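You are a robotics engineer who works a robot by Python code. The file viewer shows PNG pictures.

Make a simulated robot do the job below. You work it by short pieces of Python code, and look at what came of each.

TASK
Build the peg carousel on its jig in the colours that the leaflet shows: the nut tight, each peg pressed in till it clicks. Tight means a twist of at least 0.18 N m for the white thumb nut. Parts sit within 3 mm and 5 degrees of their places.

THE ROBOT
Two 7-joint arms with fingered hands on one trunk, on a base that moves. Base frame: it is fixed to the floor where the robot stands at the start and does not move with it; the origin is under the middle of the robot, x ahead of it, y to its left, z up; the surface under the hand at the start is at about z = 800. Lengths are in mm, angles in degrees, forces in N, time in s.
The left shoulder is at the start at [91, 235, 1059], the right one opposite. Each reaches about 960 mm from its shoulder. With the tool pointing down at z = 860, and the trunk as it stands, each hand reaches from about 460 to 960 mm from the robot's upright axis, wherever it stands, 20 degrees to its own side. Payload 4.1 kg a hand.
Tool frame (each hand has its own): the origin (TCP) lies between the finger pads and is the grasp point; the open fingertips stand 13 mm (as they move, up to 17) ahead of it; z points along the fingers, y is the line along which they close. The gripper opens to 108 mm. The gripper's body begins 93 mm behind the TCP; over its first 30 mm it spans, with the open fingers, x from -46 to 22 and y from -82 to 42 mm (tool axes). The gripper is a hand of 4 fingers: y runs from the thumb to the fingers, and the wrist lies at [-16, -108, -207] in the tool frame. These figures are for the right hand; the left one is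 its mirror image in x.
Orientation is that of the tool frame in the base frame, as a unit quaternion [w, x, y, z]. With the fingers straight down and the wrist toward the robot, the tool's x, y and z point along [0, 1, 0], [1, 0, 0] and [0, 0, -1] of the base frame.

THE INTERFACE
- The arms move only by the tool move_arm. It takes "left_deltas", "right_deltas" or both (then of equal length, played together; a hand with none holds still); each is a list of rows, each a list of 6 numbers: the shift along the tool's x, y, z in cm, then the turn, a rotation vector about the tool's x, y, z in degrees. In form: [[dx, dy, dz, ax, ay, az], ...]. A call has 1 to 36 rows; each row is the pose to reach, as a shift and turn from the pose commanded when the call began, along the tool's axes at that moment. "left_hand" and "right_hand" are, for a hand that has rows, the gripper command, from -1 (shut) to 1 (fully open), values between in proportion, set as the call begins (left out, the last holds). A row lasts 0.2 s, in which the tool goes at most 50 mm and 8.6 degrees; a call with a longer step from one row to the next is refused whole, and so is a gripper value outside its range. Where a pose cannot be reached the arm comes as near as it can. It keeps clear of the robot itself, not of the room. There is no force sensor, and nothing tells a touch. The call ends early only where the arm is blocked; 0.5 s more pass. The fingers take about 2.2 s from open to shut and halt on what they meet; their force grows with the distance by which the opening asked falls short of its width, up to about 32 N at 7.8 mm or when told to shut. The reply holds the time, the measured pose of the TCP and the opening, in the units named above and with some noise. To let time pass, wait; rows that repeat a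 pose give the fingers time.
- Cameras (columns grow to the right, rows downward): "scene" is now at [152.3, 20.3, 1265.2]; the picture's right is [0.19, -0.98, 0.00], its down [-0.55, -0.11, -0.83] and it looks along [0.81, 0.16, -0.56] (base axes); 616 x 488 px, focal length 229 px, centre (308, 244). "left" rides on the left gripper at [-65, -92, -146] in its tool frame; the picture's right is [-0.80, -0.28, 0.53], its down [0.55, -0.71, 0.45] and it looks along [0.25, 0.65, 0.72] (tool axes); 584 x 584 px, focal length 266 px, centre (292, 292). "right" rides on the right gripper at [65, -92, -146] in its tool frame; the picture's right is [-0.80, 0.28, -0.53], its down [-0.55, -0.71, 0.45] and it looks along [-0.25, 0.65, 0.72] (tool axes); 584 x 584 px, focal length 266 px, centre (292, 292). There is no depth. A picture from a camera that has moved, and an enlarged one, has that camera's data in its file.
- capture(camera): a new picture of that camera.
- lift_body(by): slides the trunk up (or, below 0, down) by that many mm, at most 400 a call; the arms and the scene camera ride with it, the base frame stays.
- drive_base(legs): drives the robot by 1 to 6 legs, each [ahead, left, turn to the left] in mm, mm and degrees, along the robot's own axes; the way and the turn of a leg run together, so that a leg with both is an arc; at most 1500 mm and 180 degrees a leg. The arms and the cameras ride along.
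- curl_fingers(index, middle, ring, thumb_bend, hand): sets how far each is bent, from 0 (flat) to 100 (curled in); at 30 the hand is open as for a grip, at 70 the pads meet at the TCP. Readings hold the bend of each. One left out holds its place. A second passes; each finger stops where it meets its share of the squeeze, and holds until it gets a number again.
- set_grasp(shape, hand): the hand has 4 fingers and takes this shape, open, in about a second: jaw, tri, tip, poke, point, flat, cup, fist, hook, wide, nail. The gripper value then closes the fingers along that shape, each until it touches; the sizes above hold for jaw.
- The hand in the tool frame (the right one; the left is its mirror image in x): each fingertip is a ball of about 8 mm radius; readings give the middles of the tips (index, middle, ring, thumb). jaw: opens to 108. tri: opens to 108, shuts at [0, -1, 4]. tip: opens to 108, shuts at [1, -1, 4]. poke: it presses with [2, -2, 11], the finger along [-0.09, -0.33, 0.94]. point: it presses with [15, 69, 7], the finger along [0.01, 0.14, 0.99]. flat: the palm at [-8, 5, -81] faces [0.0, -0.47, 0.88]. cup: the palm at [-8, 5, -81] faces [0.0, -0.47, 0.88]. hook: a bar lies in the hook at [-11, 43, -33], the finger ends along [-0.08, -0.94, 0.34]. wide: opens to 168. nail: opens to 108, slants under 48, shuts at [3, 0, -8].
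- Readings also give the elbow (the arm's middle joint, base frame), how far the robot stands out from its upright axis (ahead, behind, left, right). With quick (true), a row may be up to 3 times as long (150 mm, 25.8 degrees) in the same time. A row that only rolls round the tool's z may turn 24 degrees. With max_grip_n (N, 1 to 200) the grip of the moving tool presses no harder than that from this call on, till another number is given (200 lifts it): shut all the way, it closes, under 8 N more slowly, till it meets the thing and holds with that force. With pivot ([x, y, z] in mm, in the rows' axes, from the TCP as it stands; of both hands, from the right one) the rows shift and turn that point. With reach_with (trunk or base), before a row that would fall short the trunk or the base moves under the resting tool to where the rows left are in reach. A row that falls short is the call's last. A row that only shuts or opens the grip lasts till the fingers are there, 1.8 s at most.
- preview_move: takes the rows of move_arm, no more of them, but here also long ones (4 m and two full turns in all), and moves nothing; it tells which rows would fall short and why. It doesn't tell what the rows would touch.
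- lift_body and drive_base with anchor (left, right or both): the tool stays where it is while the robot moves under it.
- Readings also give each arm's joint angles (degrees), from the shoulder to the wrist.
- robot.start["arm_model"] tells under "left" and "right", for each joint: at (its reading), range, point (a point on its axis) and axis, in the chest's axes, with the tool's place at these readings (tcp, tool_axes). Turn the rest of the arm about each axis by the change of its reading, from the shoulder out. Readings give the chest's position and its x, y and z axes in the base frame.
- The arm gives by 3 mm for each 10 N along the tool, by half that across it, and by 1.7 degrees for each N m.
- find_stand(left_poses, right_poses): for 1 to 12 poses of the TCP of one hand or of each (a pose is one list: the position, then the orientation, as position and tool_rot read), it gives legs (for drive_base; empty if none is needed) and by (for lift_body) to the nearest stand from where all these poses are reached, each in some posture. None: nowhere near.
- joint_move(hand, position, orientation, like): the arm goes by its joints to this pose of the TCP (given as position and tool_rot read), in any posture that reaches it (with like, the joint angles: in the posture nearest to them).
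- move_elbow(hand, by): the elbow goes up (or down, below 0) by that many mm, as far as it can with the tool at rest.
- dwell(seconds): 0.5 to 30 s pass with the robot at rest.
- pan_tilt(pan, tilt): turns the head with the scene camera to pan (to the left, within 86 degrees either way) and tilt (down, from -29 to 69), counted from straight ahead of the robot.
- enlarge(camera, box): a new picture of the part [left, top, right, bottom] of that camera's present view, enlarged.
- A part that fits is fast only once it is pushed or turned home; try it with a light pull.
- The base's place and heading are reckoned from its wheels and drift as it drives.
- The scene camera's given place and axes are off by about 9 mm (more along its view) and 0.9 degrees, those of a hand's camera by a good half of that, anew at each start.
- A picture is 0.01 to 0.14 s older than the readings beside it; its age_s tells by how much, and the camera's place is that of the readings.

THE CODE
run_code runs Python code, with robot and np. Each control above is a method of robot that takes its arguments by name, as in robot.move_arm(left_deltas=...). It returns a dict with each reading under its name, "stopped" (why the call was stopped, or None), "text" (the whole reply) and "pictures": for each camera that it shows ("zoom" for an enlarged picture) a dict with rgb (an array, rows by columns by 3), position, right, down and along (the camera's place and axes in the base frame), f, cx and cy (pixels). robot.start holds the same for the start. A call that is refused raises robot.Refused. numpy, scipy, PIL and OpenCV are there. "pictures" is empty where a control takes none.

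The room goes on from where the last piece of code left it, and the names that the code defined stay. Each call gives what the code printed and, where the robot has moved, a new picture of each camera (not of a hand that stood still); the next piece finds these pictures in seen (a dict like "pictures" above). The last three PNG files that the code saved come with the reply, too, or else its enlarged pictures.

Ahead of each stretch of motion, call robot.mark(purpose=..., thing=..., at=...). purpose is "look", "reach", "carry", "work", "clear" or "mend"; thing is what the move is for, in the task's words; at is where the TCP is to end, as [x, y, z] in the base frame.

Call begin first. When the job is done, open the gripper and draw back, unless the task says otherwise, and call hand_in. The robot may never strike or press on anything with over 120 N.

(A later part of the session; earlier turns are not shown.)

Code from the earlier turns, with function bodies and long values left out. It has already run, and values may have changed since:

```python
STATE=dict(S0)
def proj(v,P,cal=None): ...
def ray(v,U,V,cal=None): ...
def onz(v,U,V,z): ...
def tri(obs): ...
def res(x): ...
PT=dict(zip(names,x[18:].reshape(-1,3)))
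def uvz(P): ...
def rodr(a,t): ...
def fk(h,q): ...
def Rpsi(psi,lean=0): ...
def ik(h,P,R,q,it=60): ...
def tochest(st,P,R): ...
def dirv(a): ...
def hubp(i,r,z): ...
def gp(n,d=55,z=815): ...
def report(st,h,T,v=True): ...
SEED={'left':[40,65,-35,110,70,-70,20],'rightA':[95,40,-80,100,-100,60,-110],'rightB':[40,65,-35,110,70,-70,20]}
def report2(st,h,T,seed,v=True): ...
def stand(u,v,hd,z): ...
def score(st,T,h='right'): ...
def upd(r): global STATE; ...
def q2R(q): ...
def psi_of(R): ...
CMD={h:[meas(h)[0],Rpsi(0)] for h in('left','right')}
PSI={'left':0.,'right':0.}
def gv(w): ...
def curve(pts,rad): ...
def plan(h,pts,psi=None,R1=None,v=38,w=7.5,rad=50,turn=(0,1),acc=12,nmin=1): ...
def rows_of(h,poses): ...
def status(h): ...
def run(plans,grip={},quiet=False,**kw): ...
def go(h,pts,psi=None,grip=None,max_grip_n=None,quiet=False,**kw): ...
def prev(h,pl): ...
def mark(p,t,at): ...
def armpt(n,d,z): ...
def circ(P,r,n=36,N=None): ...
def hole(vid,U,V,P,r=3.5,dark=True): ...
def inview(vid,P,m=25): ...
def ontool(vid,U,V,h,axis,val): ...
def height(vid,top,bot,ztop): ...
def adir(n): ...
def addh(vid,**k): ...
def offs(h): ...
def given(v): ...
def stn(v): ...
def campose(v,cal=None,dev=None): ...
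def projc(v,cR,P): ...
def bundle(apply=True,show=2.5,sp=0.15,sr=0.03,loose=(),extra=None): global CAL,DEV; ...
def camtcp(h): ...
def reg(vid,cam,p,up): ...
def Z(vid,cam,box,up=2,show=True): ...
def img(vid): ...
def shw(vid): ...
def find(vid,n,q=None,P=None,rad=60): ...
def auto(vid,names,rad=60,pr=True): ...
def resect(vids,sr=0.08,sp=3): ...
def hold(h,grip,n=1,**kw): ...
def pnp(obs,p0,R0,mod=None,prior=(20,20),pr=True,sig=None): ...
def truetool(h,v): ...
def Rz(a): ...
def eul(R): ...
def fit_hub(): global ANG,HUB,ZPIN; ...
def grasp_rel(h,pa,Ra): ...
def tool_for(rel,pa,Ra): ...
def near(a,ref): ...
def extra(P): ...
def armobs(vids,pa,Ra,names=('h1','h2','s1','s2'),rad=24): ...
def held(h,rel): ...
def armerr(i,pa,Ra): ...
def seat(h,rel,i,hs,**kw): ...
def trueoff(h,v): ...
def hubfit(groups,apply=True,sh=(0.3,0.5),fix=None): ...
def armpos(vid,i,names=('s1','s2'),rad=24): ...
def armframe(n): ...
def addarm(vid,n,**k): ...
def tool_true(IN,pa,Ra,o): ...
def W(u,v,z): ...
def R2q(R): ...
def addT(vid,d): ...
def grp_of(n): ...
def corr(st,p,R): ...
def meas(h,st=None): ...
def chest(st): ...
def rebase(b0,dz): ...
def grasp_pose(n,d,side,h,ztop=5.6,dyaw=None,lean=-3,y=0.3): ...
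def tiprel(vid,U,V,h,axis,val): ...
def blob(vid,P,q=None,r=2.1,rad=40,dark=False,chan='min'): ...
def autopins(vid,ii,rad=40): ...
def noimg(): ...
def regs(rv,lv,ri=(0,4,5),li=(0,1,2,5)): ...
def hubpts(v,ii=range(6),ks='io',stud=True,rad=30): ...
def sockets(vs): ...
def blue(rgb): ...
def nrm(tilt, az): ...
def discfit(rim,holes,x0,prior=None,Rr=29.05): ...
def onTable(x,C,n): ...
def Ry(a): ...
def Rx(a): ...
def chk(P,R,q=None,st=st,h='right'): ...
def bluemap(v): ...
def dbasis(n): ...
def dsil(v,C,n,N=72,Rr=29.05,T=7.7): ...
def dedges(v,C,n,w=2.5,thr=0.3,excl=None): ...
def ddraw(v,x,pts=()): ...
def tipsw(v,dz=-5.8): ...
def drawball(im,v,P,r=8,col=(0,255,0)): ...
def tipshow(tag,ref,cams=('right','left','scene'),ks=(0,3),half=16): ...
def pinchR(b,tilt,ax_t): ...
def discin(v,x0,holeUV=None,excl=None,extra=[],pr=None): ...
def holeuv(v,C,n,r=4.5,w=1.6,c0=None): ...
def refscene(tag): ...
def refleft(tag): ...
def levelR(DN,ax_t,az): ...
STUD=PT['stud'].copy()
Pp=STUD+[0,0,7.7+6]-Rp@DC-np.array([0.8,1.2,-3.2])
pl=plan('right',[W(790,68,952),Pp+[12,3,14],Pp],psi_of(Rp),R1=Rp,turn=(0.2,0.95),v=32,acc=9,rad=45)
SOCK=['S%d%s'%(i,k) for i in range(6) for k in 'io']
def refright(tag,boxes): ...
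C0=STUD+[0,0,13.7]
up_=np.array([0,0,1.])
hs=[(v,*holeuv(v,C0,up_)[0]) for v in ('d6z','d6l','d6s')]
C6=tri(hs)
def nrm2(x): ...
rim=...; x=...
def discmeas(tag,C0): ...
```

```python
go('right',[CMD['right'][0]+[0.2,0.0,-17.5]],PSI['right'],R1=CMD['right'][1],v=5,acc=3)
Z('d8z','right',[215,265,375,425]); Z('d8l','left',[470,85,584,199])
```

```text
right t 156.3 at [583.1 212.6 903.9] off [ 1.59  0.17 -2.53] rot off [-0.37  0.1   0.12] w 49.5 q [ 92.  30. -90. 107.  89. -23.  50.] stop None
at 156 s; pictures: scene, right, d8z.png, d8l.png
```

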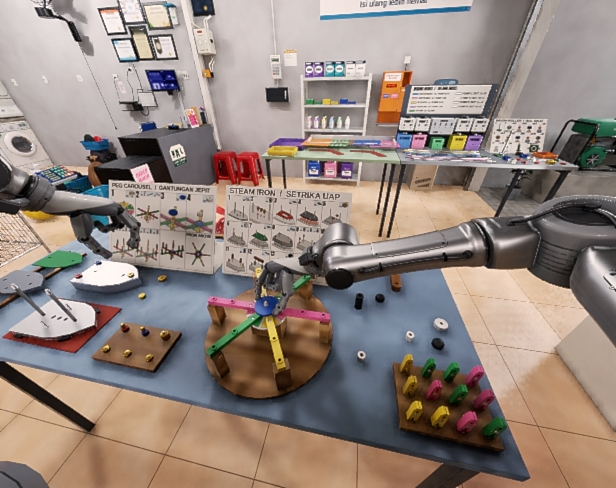

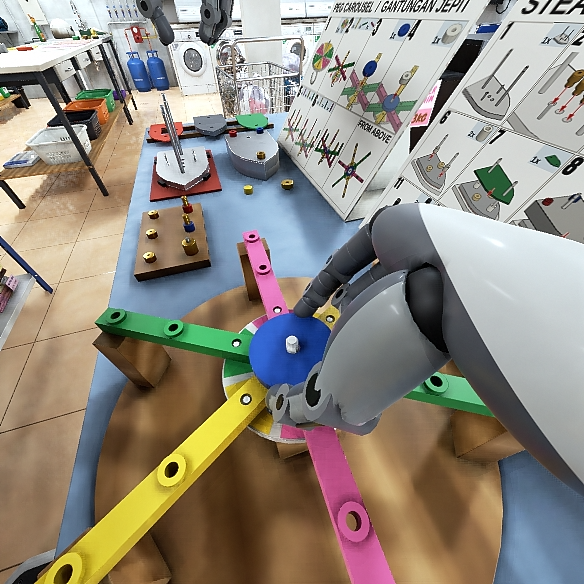

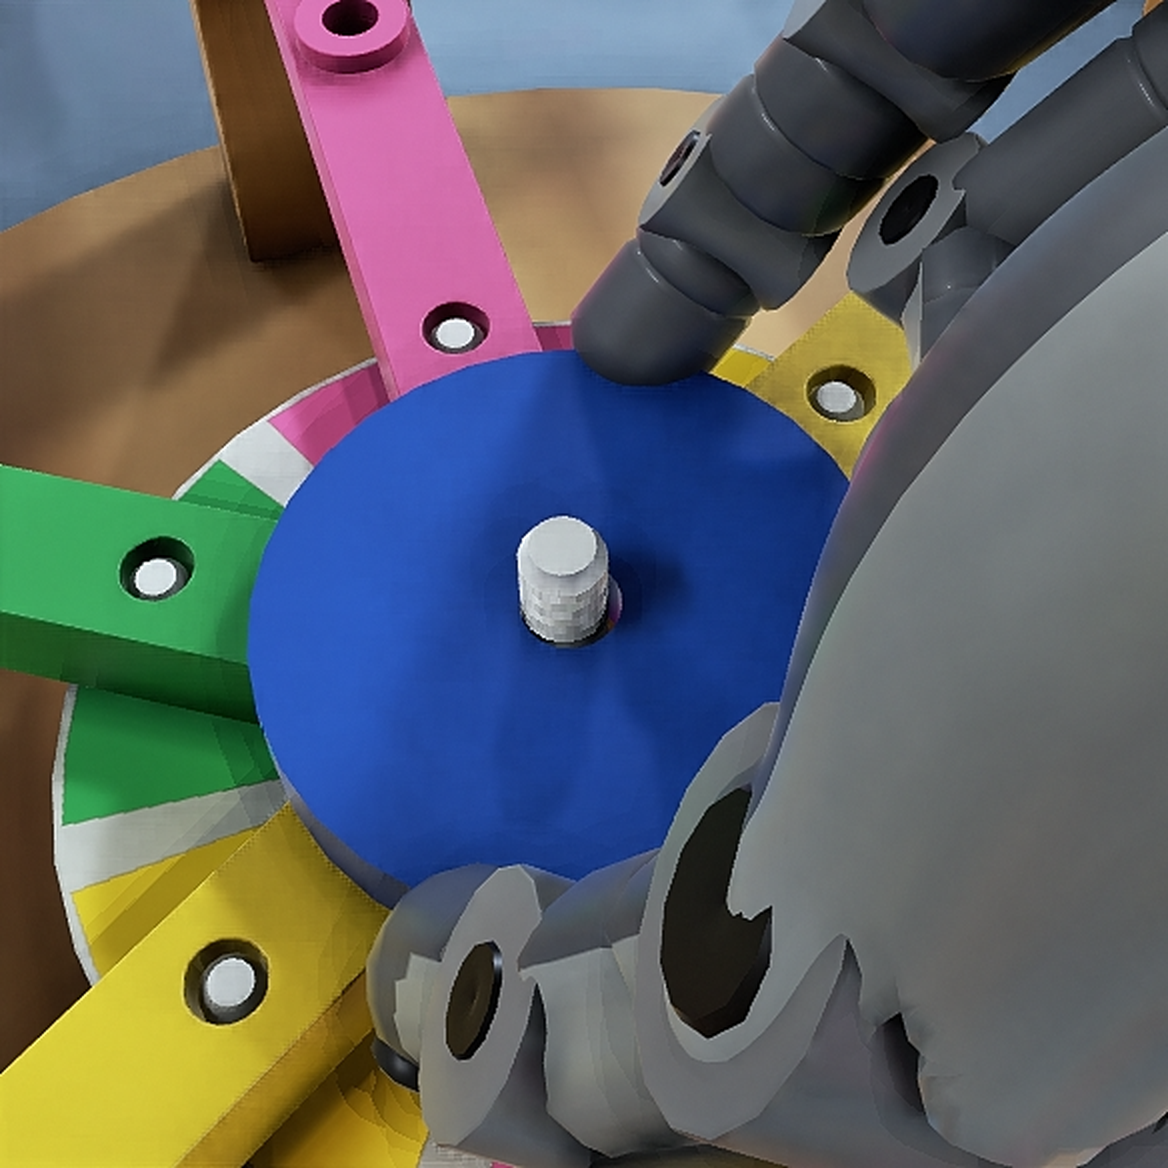

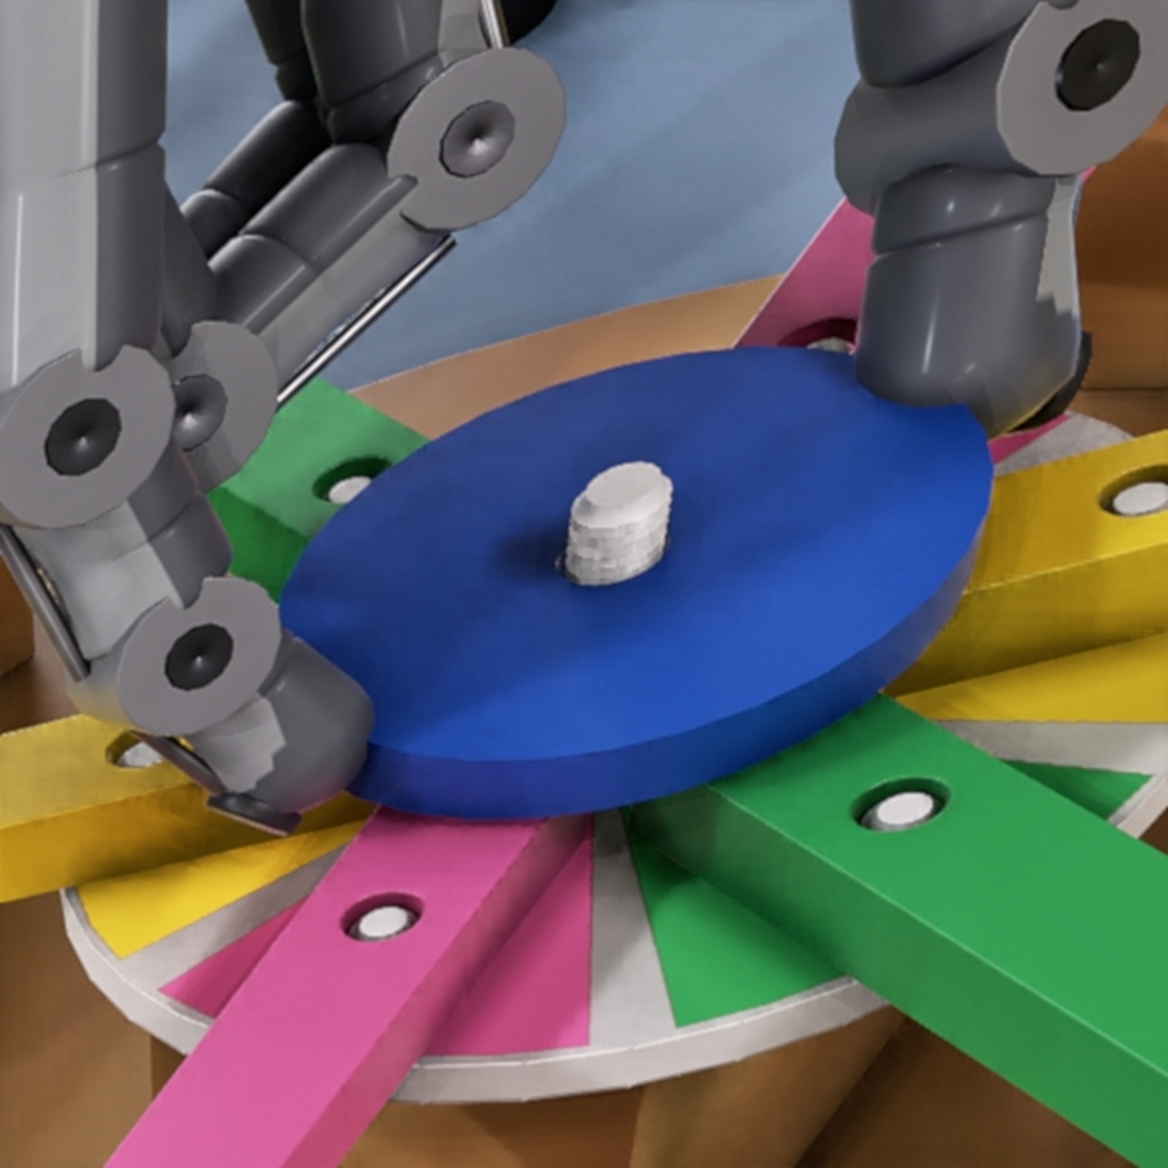

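```python
p=robot.capture(camera='scene')['pictures']['scene']; reg('tmp','scene',p,1); q=proj('tmp',PT['nut']); print(q,PT['nut'])
Z('n0s','scene',[q[0]-40,q[1]-25,q[0]+30,q[1]+35])
Z('n0r','right',[340,30,440,130])
q0=np.array(STATE['right_joint angles'])
for ps_ in (-30,0,30,60,90,120,150): print('nut',ps_,end=' '); chk(PT['nut'],Rpsi(ps_),SEED['rightB'])
for ps_ in (-60,-45,-30,0,30,60,90,120,150,165,180,195): print('hub',ps_,end=' '); chk(STUD,Rpsi(ps_),SEED['rightB'])
```

```text
[440.74 322.9 ] [ 775.27 -198.94  822.46]
nut -30 err 0.0 marg 15 [  66.   58.  -81.  126.   44. -100.  126.] elbow [ 369. -491.  -35.]
nut 0 err 0.0 marg 16 [ 48.  61. -62. 128.  32. -87.  89.] elbow [ 312. -528.  -97.]
nut 30 err 0.0 marg 17 [ 38.  63. -49. 127.  41. -69.  53.] elbow [ 272. -548. -118.]
nut 60 err 0.0 marg 23 [ 38.  64. -42. 121.  66. -59.  12.] elbow [ 267. -553. -112.]
nut 90 err 0.0 marg 34 [ 43.  63. -41. 110.  93. -65. -30.] elbow [ 294. -541.  -98.]
nut 120 err 0.0 marg 36 [ 53.  59. -47.  98. 110. -79. -63.] elbow [ 338. -512.  -78.]
nut 150 err 0.0 marg 24 [ 66.  55. -62.  87. 120. -91. -92.] elbow [ 384. -473.  -37.]
hub -60 err 0.0 marg 8 [ 128.   -9. -105.   74.  124.  -91.  164.] elbow [348.  14. 168.]
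hub -45 err 0.0 marg 14 [ 127.   -5. -103.   83.  112.  -88.  158.] elbow [362.  -7. 177.]
hub -30 err 0.0 marg 19 [ 123.   -0. -100.   92.   99.  -87.  153.] elbow [384. -37. 174.]
hub 0 err 0.0 marg 27 [111.   8. -93. 106.  73. -88. 135.] elbow [ 434. -106.  132.]
hub 30 err 0.0 marg 31 [ 97.  15. -86. 113.  54. -84. 106.] elbow [ 466. -175.   59.]
hub 60 err 0.0 marg 30 [ 84.  19. -76. 114.  50. -74.  70.] elbow [ 470. -225.  -13.]
hub 90 err 0.0 marg 34 [ 79.  20. -67. 110.  65. -65.  29.] elbow [ 466. -243.  -46.]
hub 120 err 0.0 marg 40 [ 79.  17. -62.  99.  90. -66. -14.] elbow [ 467. -226.  -42.]
hub 150 err 0.0 marg 34 [ 84.  11. -60.  82. 110. -79. -52.] elbow [ 465. -179.  -22.]
hub 165 err 0.0 marg 28 [ 88.   8. -61.  73. 117. -87. -69.] elbow [ 461. -148.   -5.]
hub 180 err 0.0 marg 20 [ 92.   4. -64.  65. 122. -95. -85.] elbow [ 452. -113.   14.]
hub 195 err 0.0 marg 12 [  96.   -1.  -68.   56.  125. -103. -101.] elbow [439. -77.  31.]
at 156 s; pictures: n0s.png, n0r.png
```

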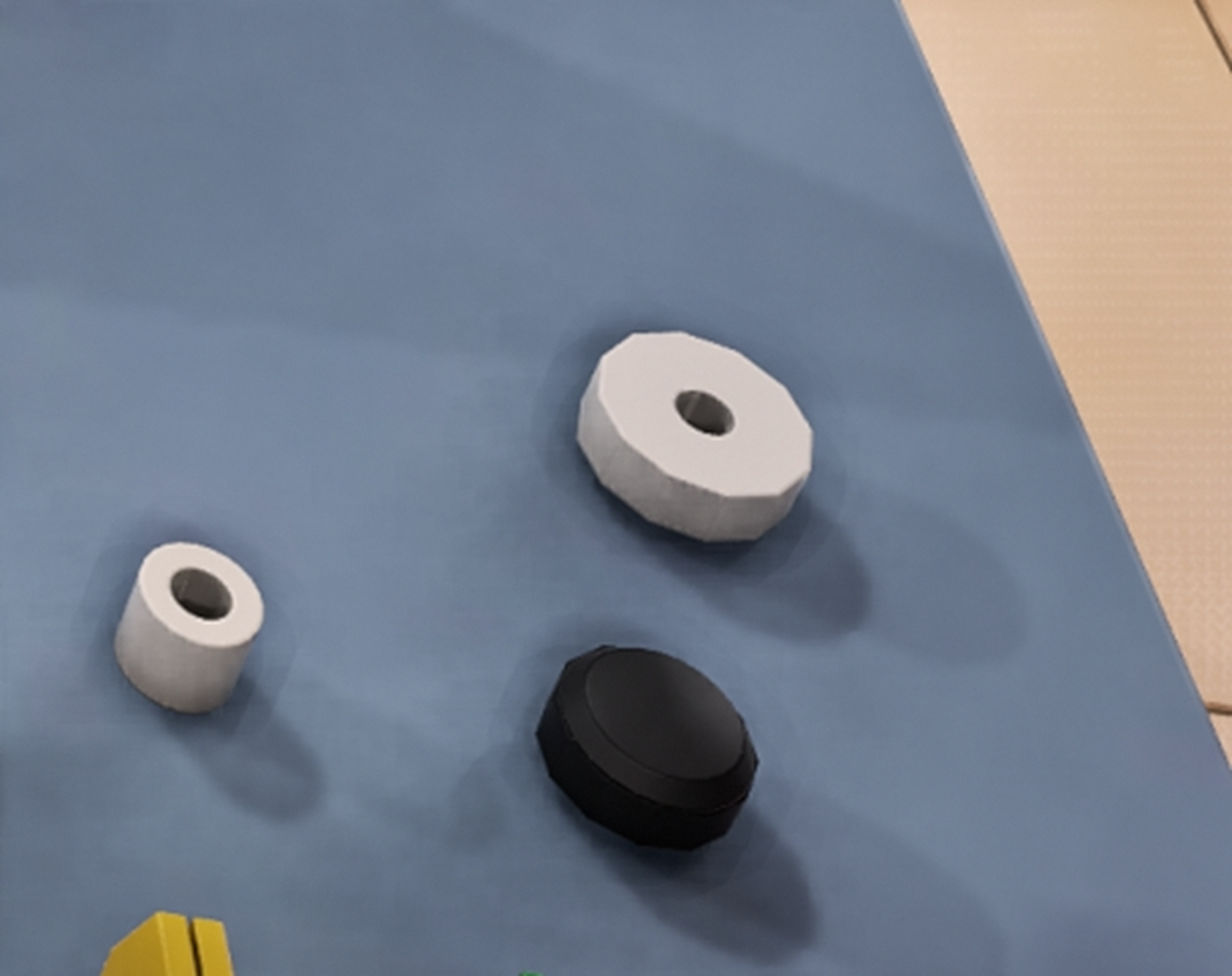

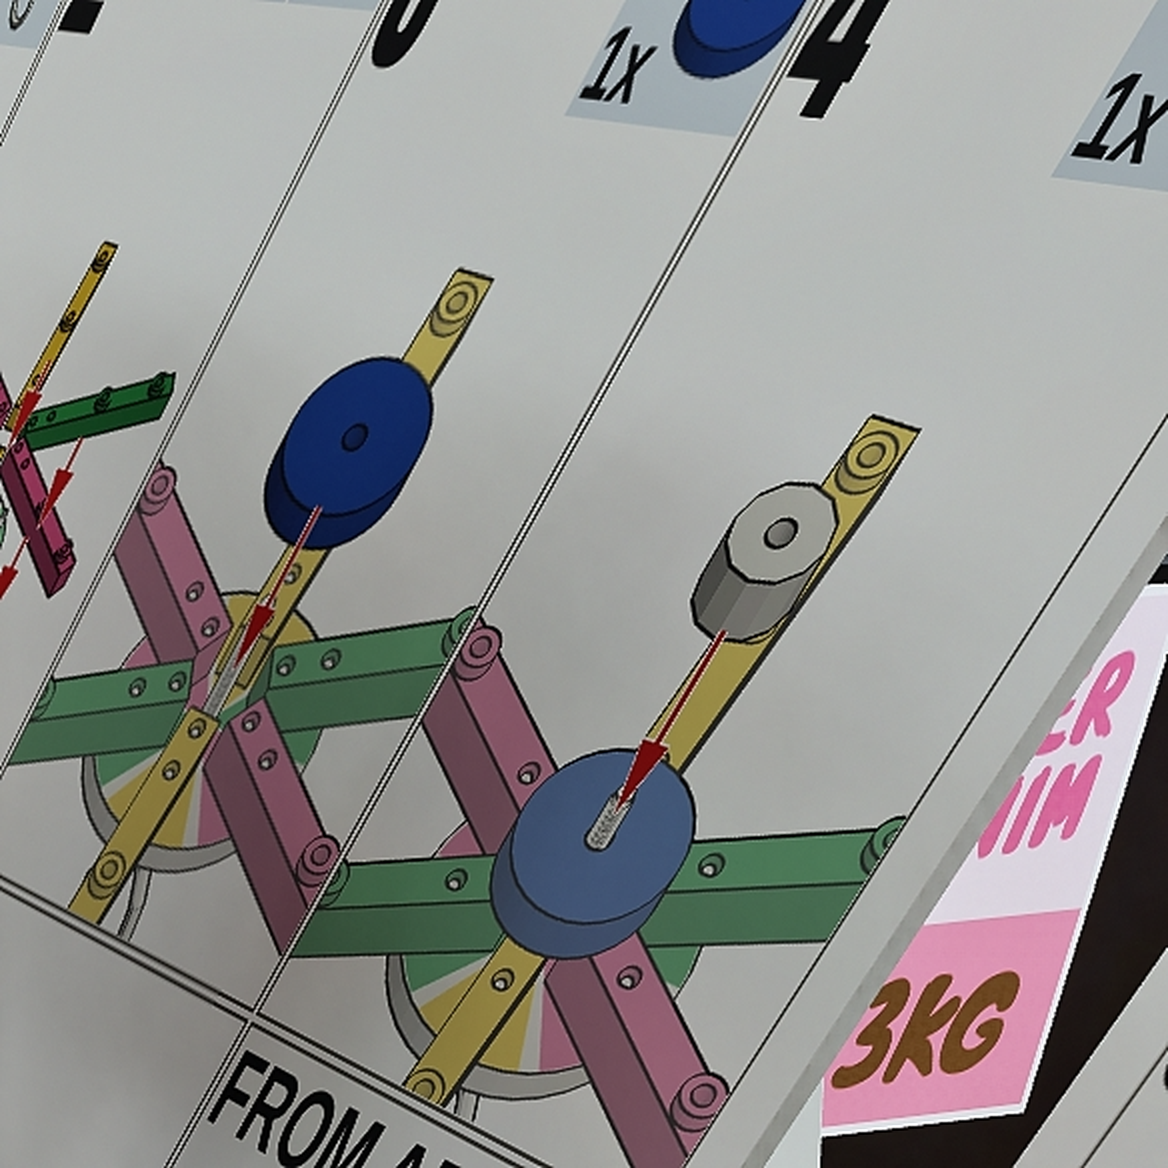

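```python
mark('clear','blue disc',CMD['right'][0]+[0,0,50])
hold('right',gv(72),2,max_grip_n=200)
p0=CMD['right'][0]; Pn=PT['nut']+[0,0,62]
pl=plan('right',[p0+[3,-4,62],W(690,-300,960),Pn],105,turn=(0.08,0.9))
mark('reach','white thumb nut',PT['nut']-[0,0,5])
run({'right':pl})
upd(robot.set_grasp(shape='tri',hand='right')); status('right'); print(STATE['right_fingertips'])
Z('n1l','left',[470,85,584,199]); 
p=robot.capture(camera='right')['pictures']['right']; reg('tmp','right',p,1); q=proj('tmp',PT['nut']); print(q)
Z('n1z','right',[q[0]-49,q[1]-45,q[0]+49,q[1]+53])
```

```text
right t 158.0 at [583.1 212.5 904.2] off [ 1.59  0.07 -2.23] rot off [-0.37  0.1   0.12] w 73.9 q [ 92.  30. -90. 107.  89. -23.  50.] stop None
[[0.2, 43.3, 4.2], [-8.6, -4.2, -51.2], [-27.1, -8.1, -60.0], [-5.3, -43.6, 3.3]] [43.0, 93.0, 95.0, 42.0]
right t 161.9 at [ 774.9 -198.5  883.1] off [-0.37  0.44 -1.36] rot off [-0.27  0.31 -0.18] w 73.9 q [ 71.  71. -68. 106. 120. -60. -51.] stop None
right t 162.8 at [ 774.8 -198.5  883.2] off [-0.47  0.44 -1.26] rot off [-0.26  0.2  -0.3 ] w 102.0 q [ 71.  71. -68. 106. 120. -60. -51.] stop None
[[8.2, 57.8, 5.0], [-10.3, 56.7, 3.7], [-27.1, -8.1, -60.0], [-6.8, -61.0, 2.1]]
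[251.98 367.52]
at 163 s; pictures: scene, right, n1l.png, n1z.png
```

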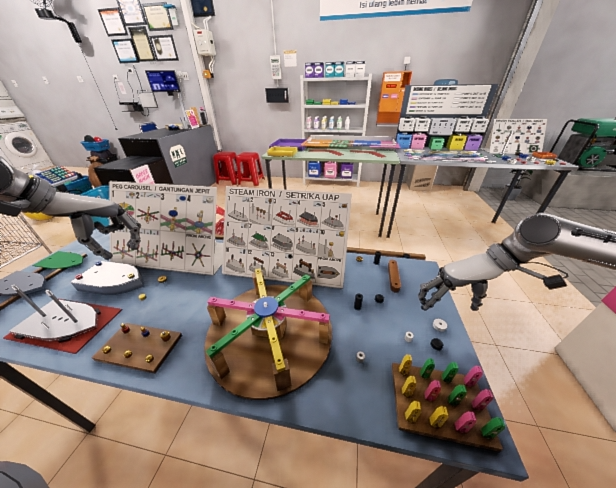

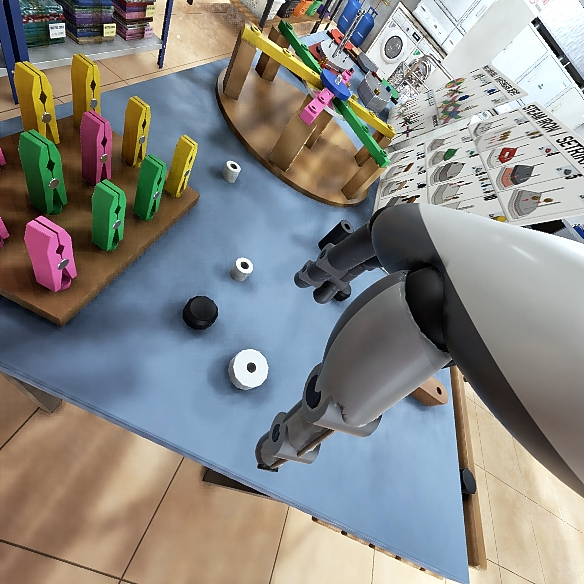

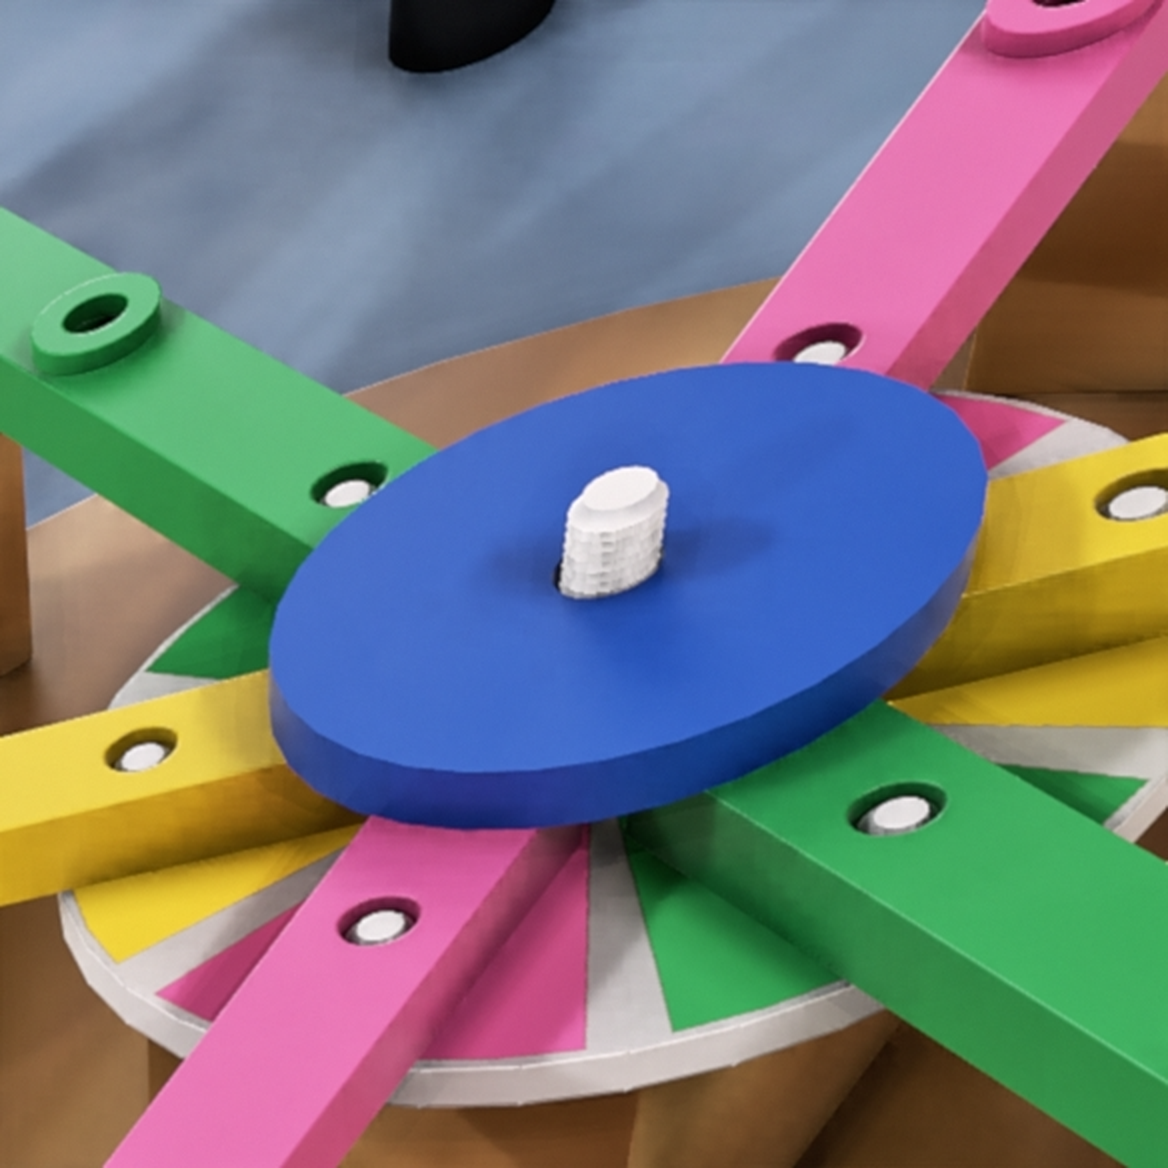

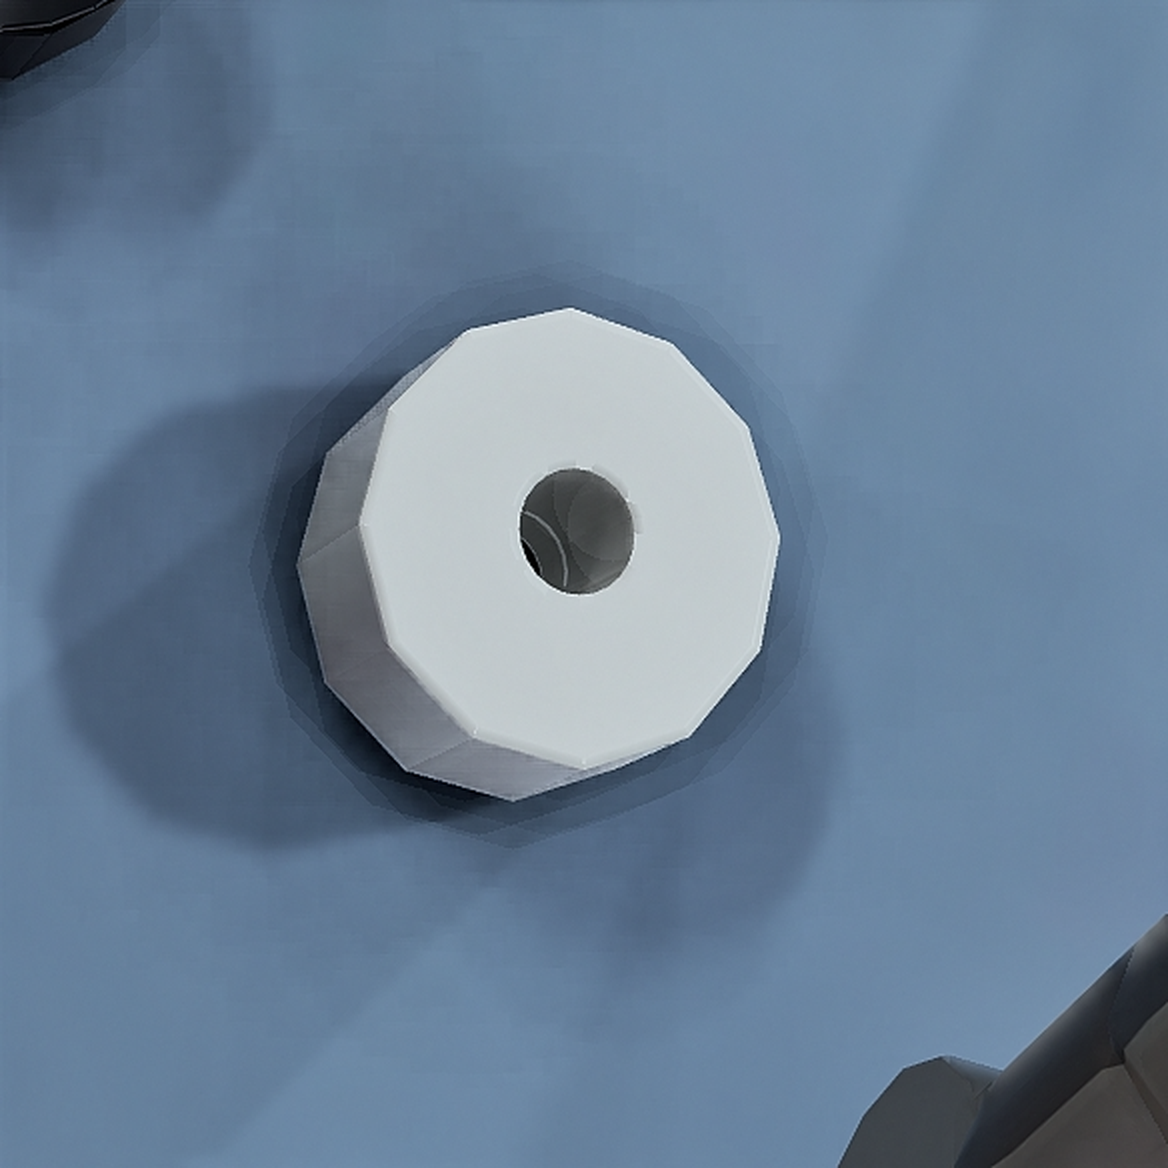

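```python
refscene('n1sr'); Z('n1s','scene',[400,298,470,358],show=False)
h1=hole('n1z',577,531,PT['nut'],r=4.5); h2=hole('n1s',*proj('n1s',PT['nut']),PT['nut'],r=4.5); print(h1,h2)
N0=tri([('n1z',*h1[0]),('n1s',*h2[0])]); print(N0,[np.round(proj(v,N0)-h[0],1) for v,h in(('n1z',h1),('n1s',h2))])
top=[(570,308),(672,343),(748,427),(780,538),(761,651),(691,737),(585,768),(474,734),(390,644),(361,524),(389,409),(465,331)]
Pt=np.array([onz('n1z',*t,N0[2]) for t in top]); cN=Pt.mean(0); d=Pt-cN; print(cN,np.hypot(d[:,0],d[:,1]).round(1),np.degrees(np.arctan2(d[:,1],d[:,0])).round(1))
for k,bq in((10,(328,452)),(9,(298,566)),(8,(326,682)),(7,(406,769)),(6,(513,801))):
    hh=np.arange(10,22,0.1); e=[np.linalg.norm(proj('n1z',Pt[k]-[0,0,h_])-bq) for h_ in hh]; print(hh[np.argmin(e)].round(1),np.min(e).round(1))
Z('p1a','right',[0,100,210,310]); Z('p1b','right',[10,200,110,300]); Z('p1c','right',[0,40,120,160])
```

```text
n1sr 6 points
dev [ 1.71  0.12 -0.42  0.01 -0.    0.02] rms px 0.2584551099609243 n 17
(array([577.37, 531.1 ]), np.float64(4.3487521469408605), np.float64(0.0025797573904969284)) (array([707.35, 418.9 ]), np.float64(4.268560186711951), np.float64(0.0074156488188612535))
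[ 775.02 -199.28  822.74] [array([ 2.8, -0.3]), array([0.7, 1.2])]
[ 774.87 -199.42  822.74] [15.9 15.9 15.9 15.9 16.  16.  15.8 15.7 15.9 15.8 15.9 16. ] [ 131.5  101.3   71.    41.    11.1  -18.6  -48.6  -79.  -109.2 -138.8 -168.6  162. ]
11.6 0.7
12.1 0.5
12.0 1.2
12.2 1.4
12.2 1.0
at 163 s; pictures: p1a.png, p1b.png, p1c.png
```

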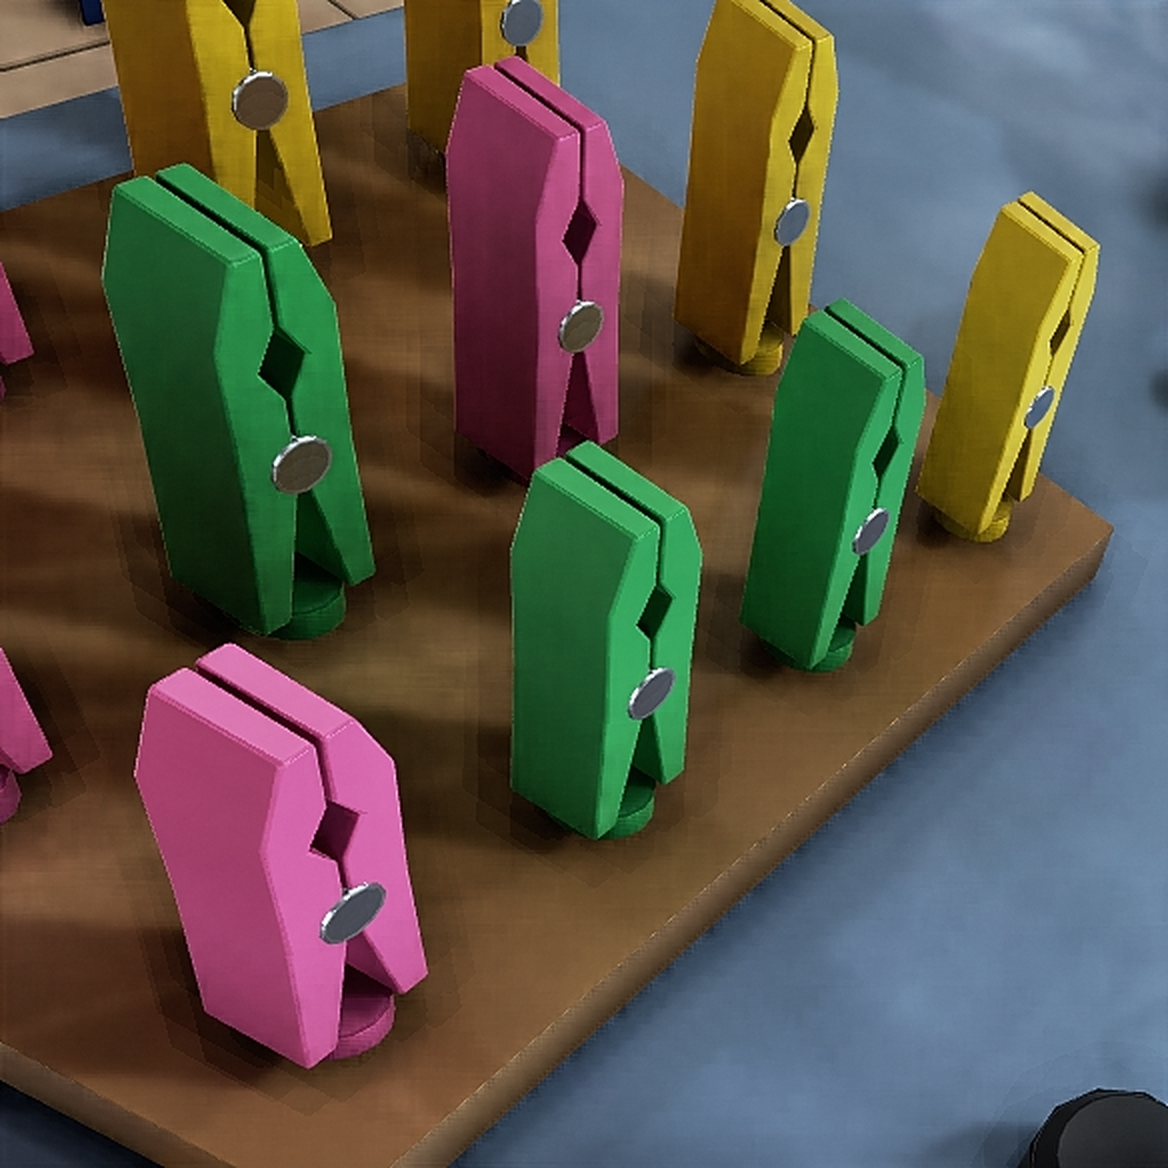

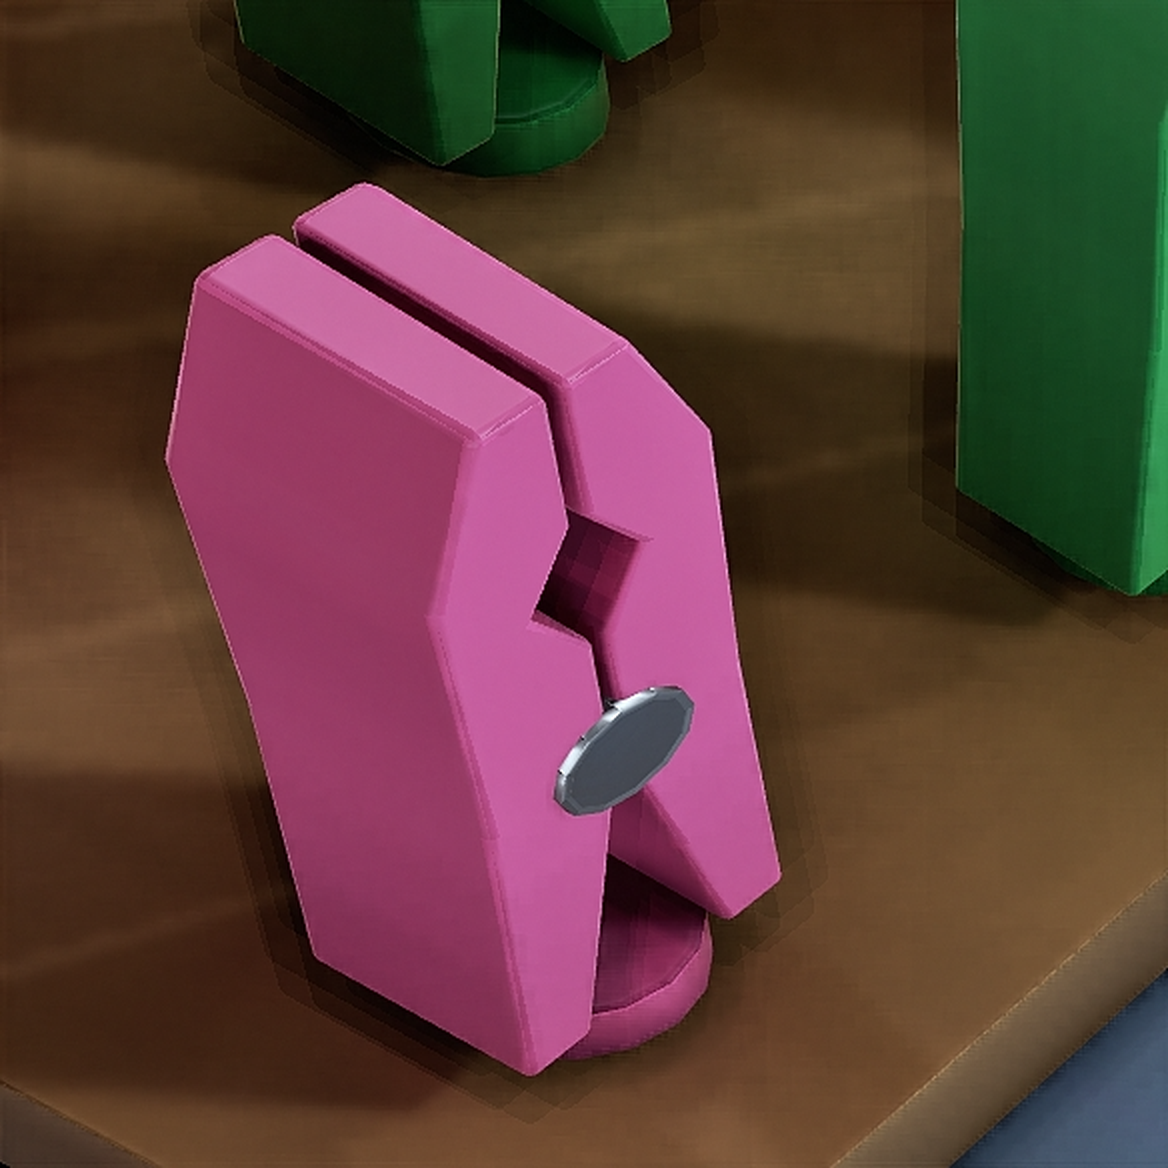

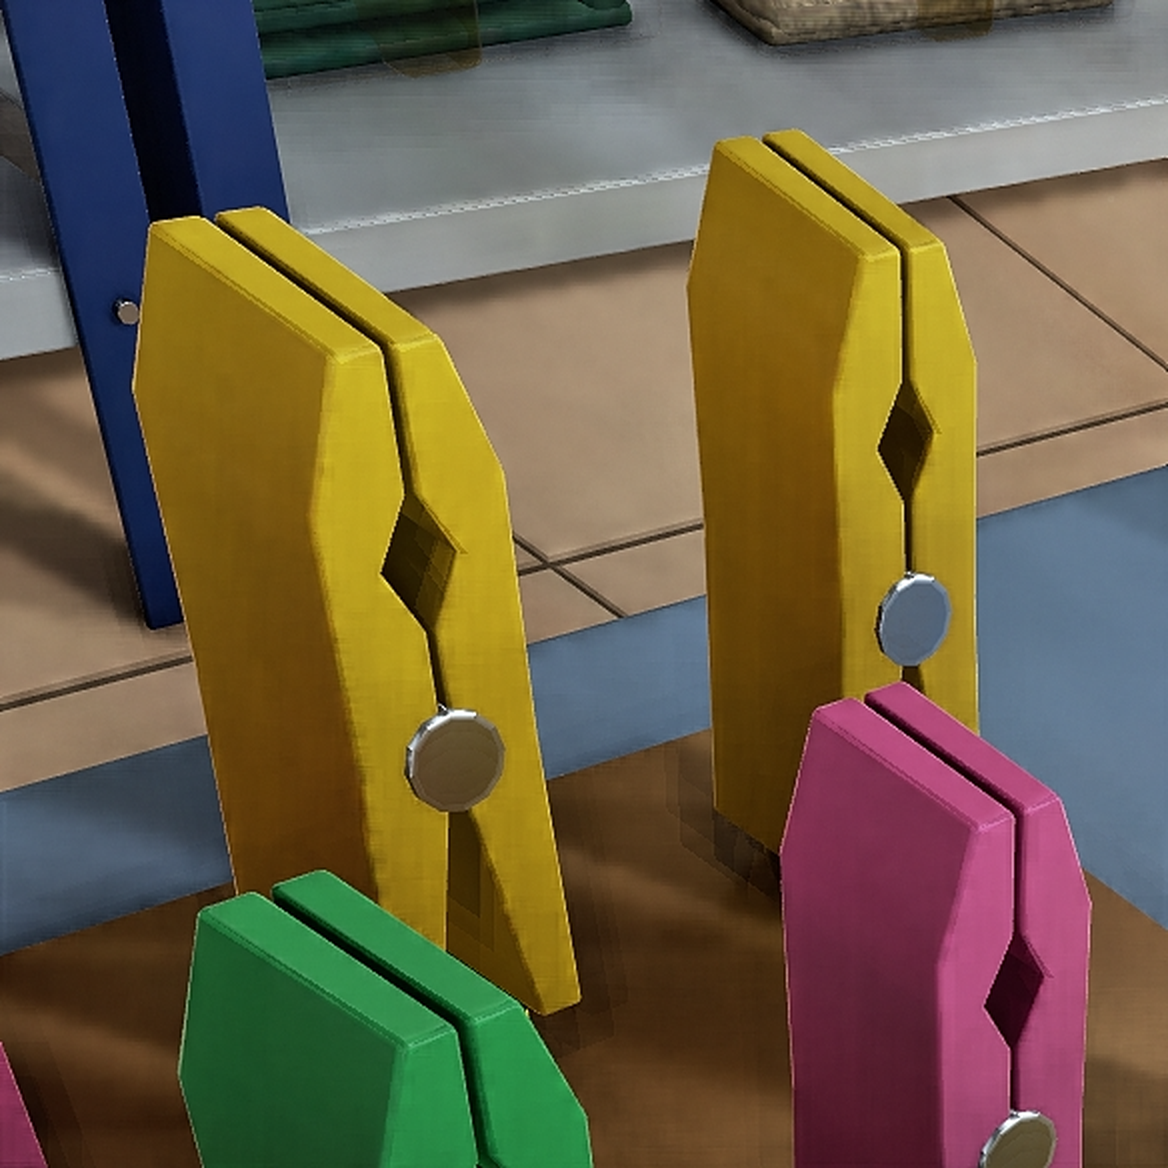

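```python
Z('n1w','right',[170,240,270,340]); Z('n1t','scene',[385,305,455,375]); 
p=robot.capture(camera='left')['pictures']['left']; reg('tmp','left',p,1); print(proj('tmp',PT['nut']))
Z('n1u','scene',[425,312,455,336])
```

```text
[613.61 -22.22]
at 163 s; pictures: n1w.png, n1t.png, n1u.png
```

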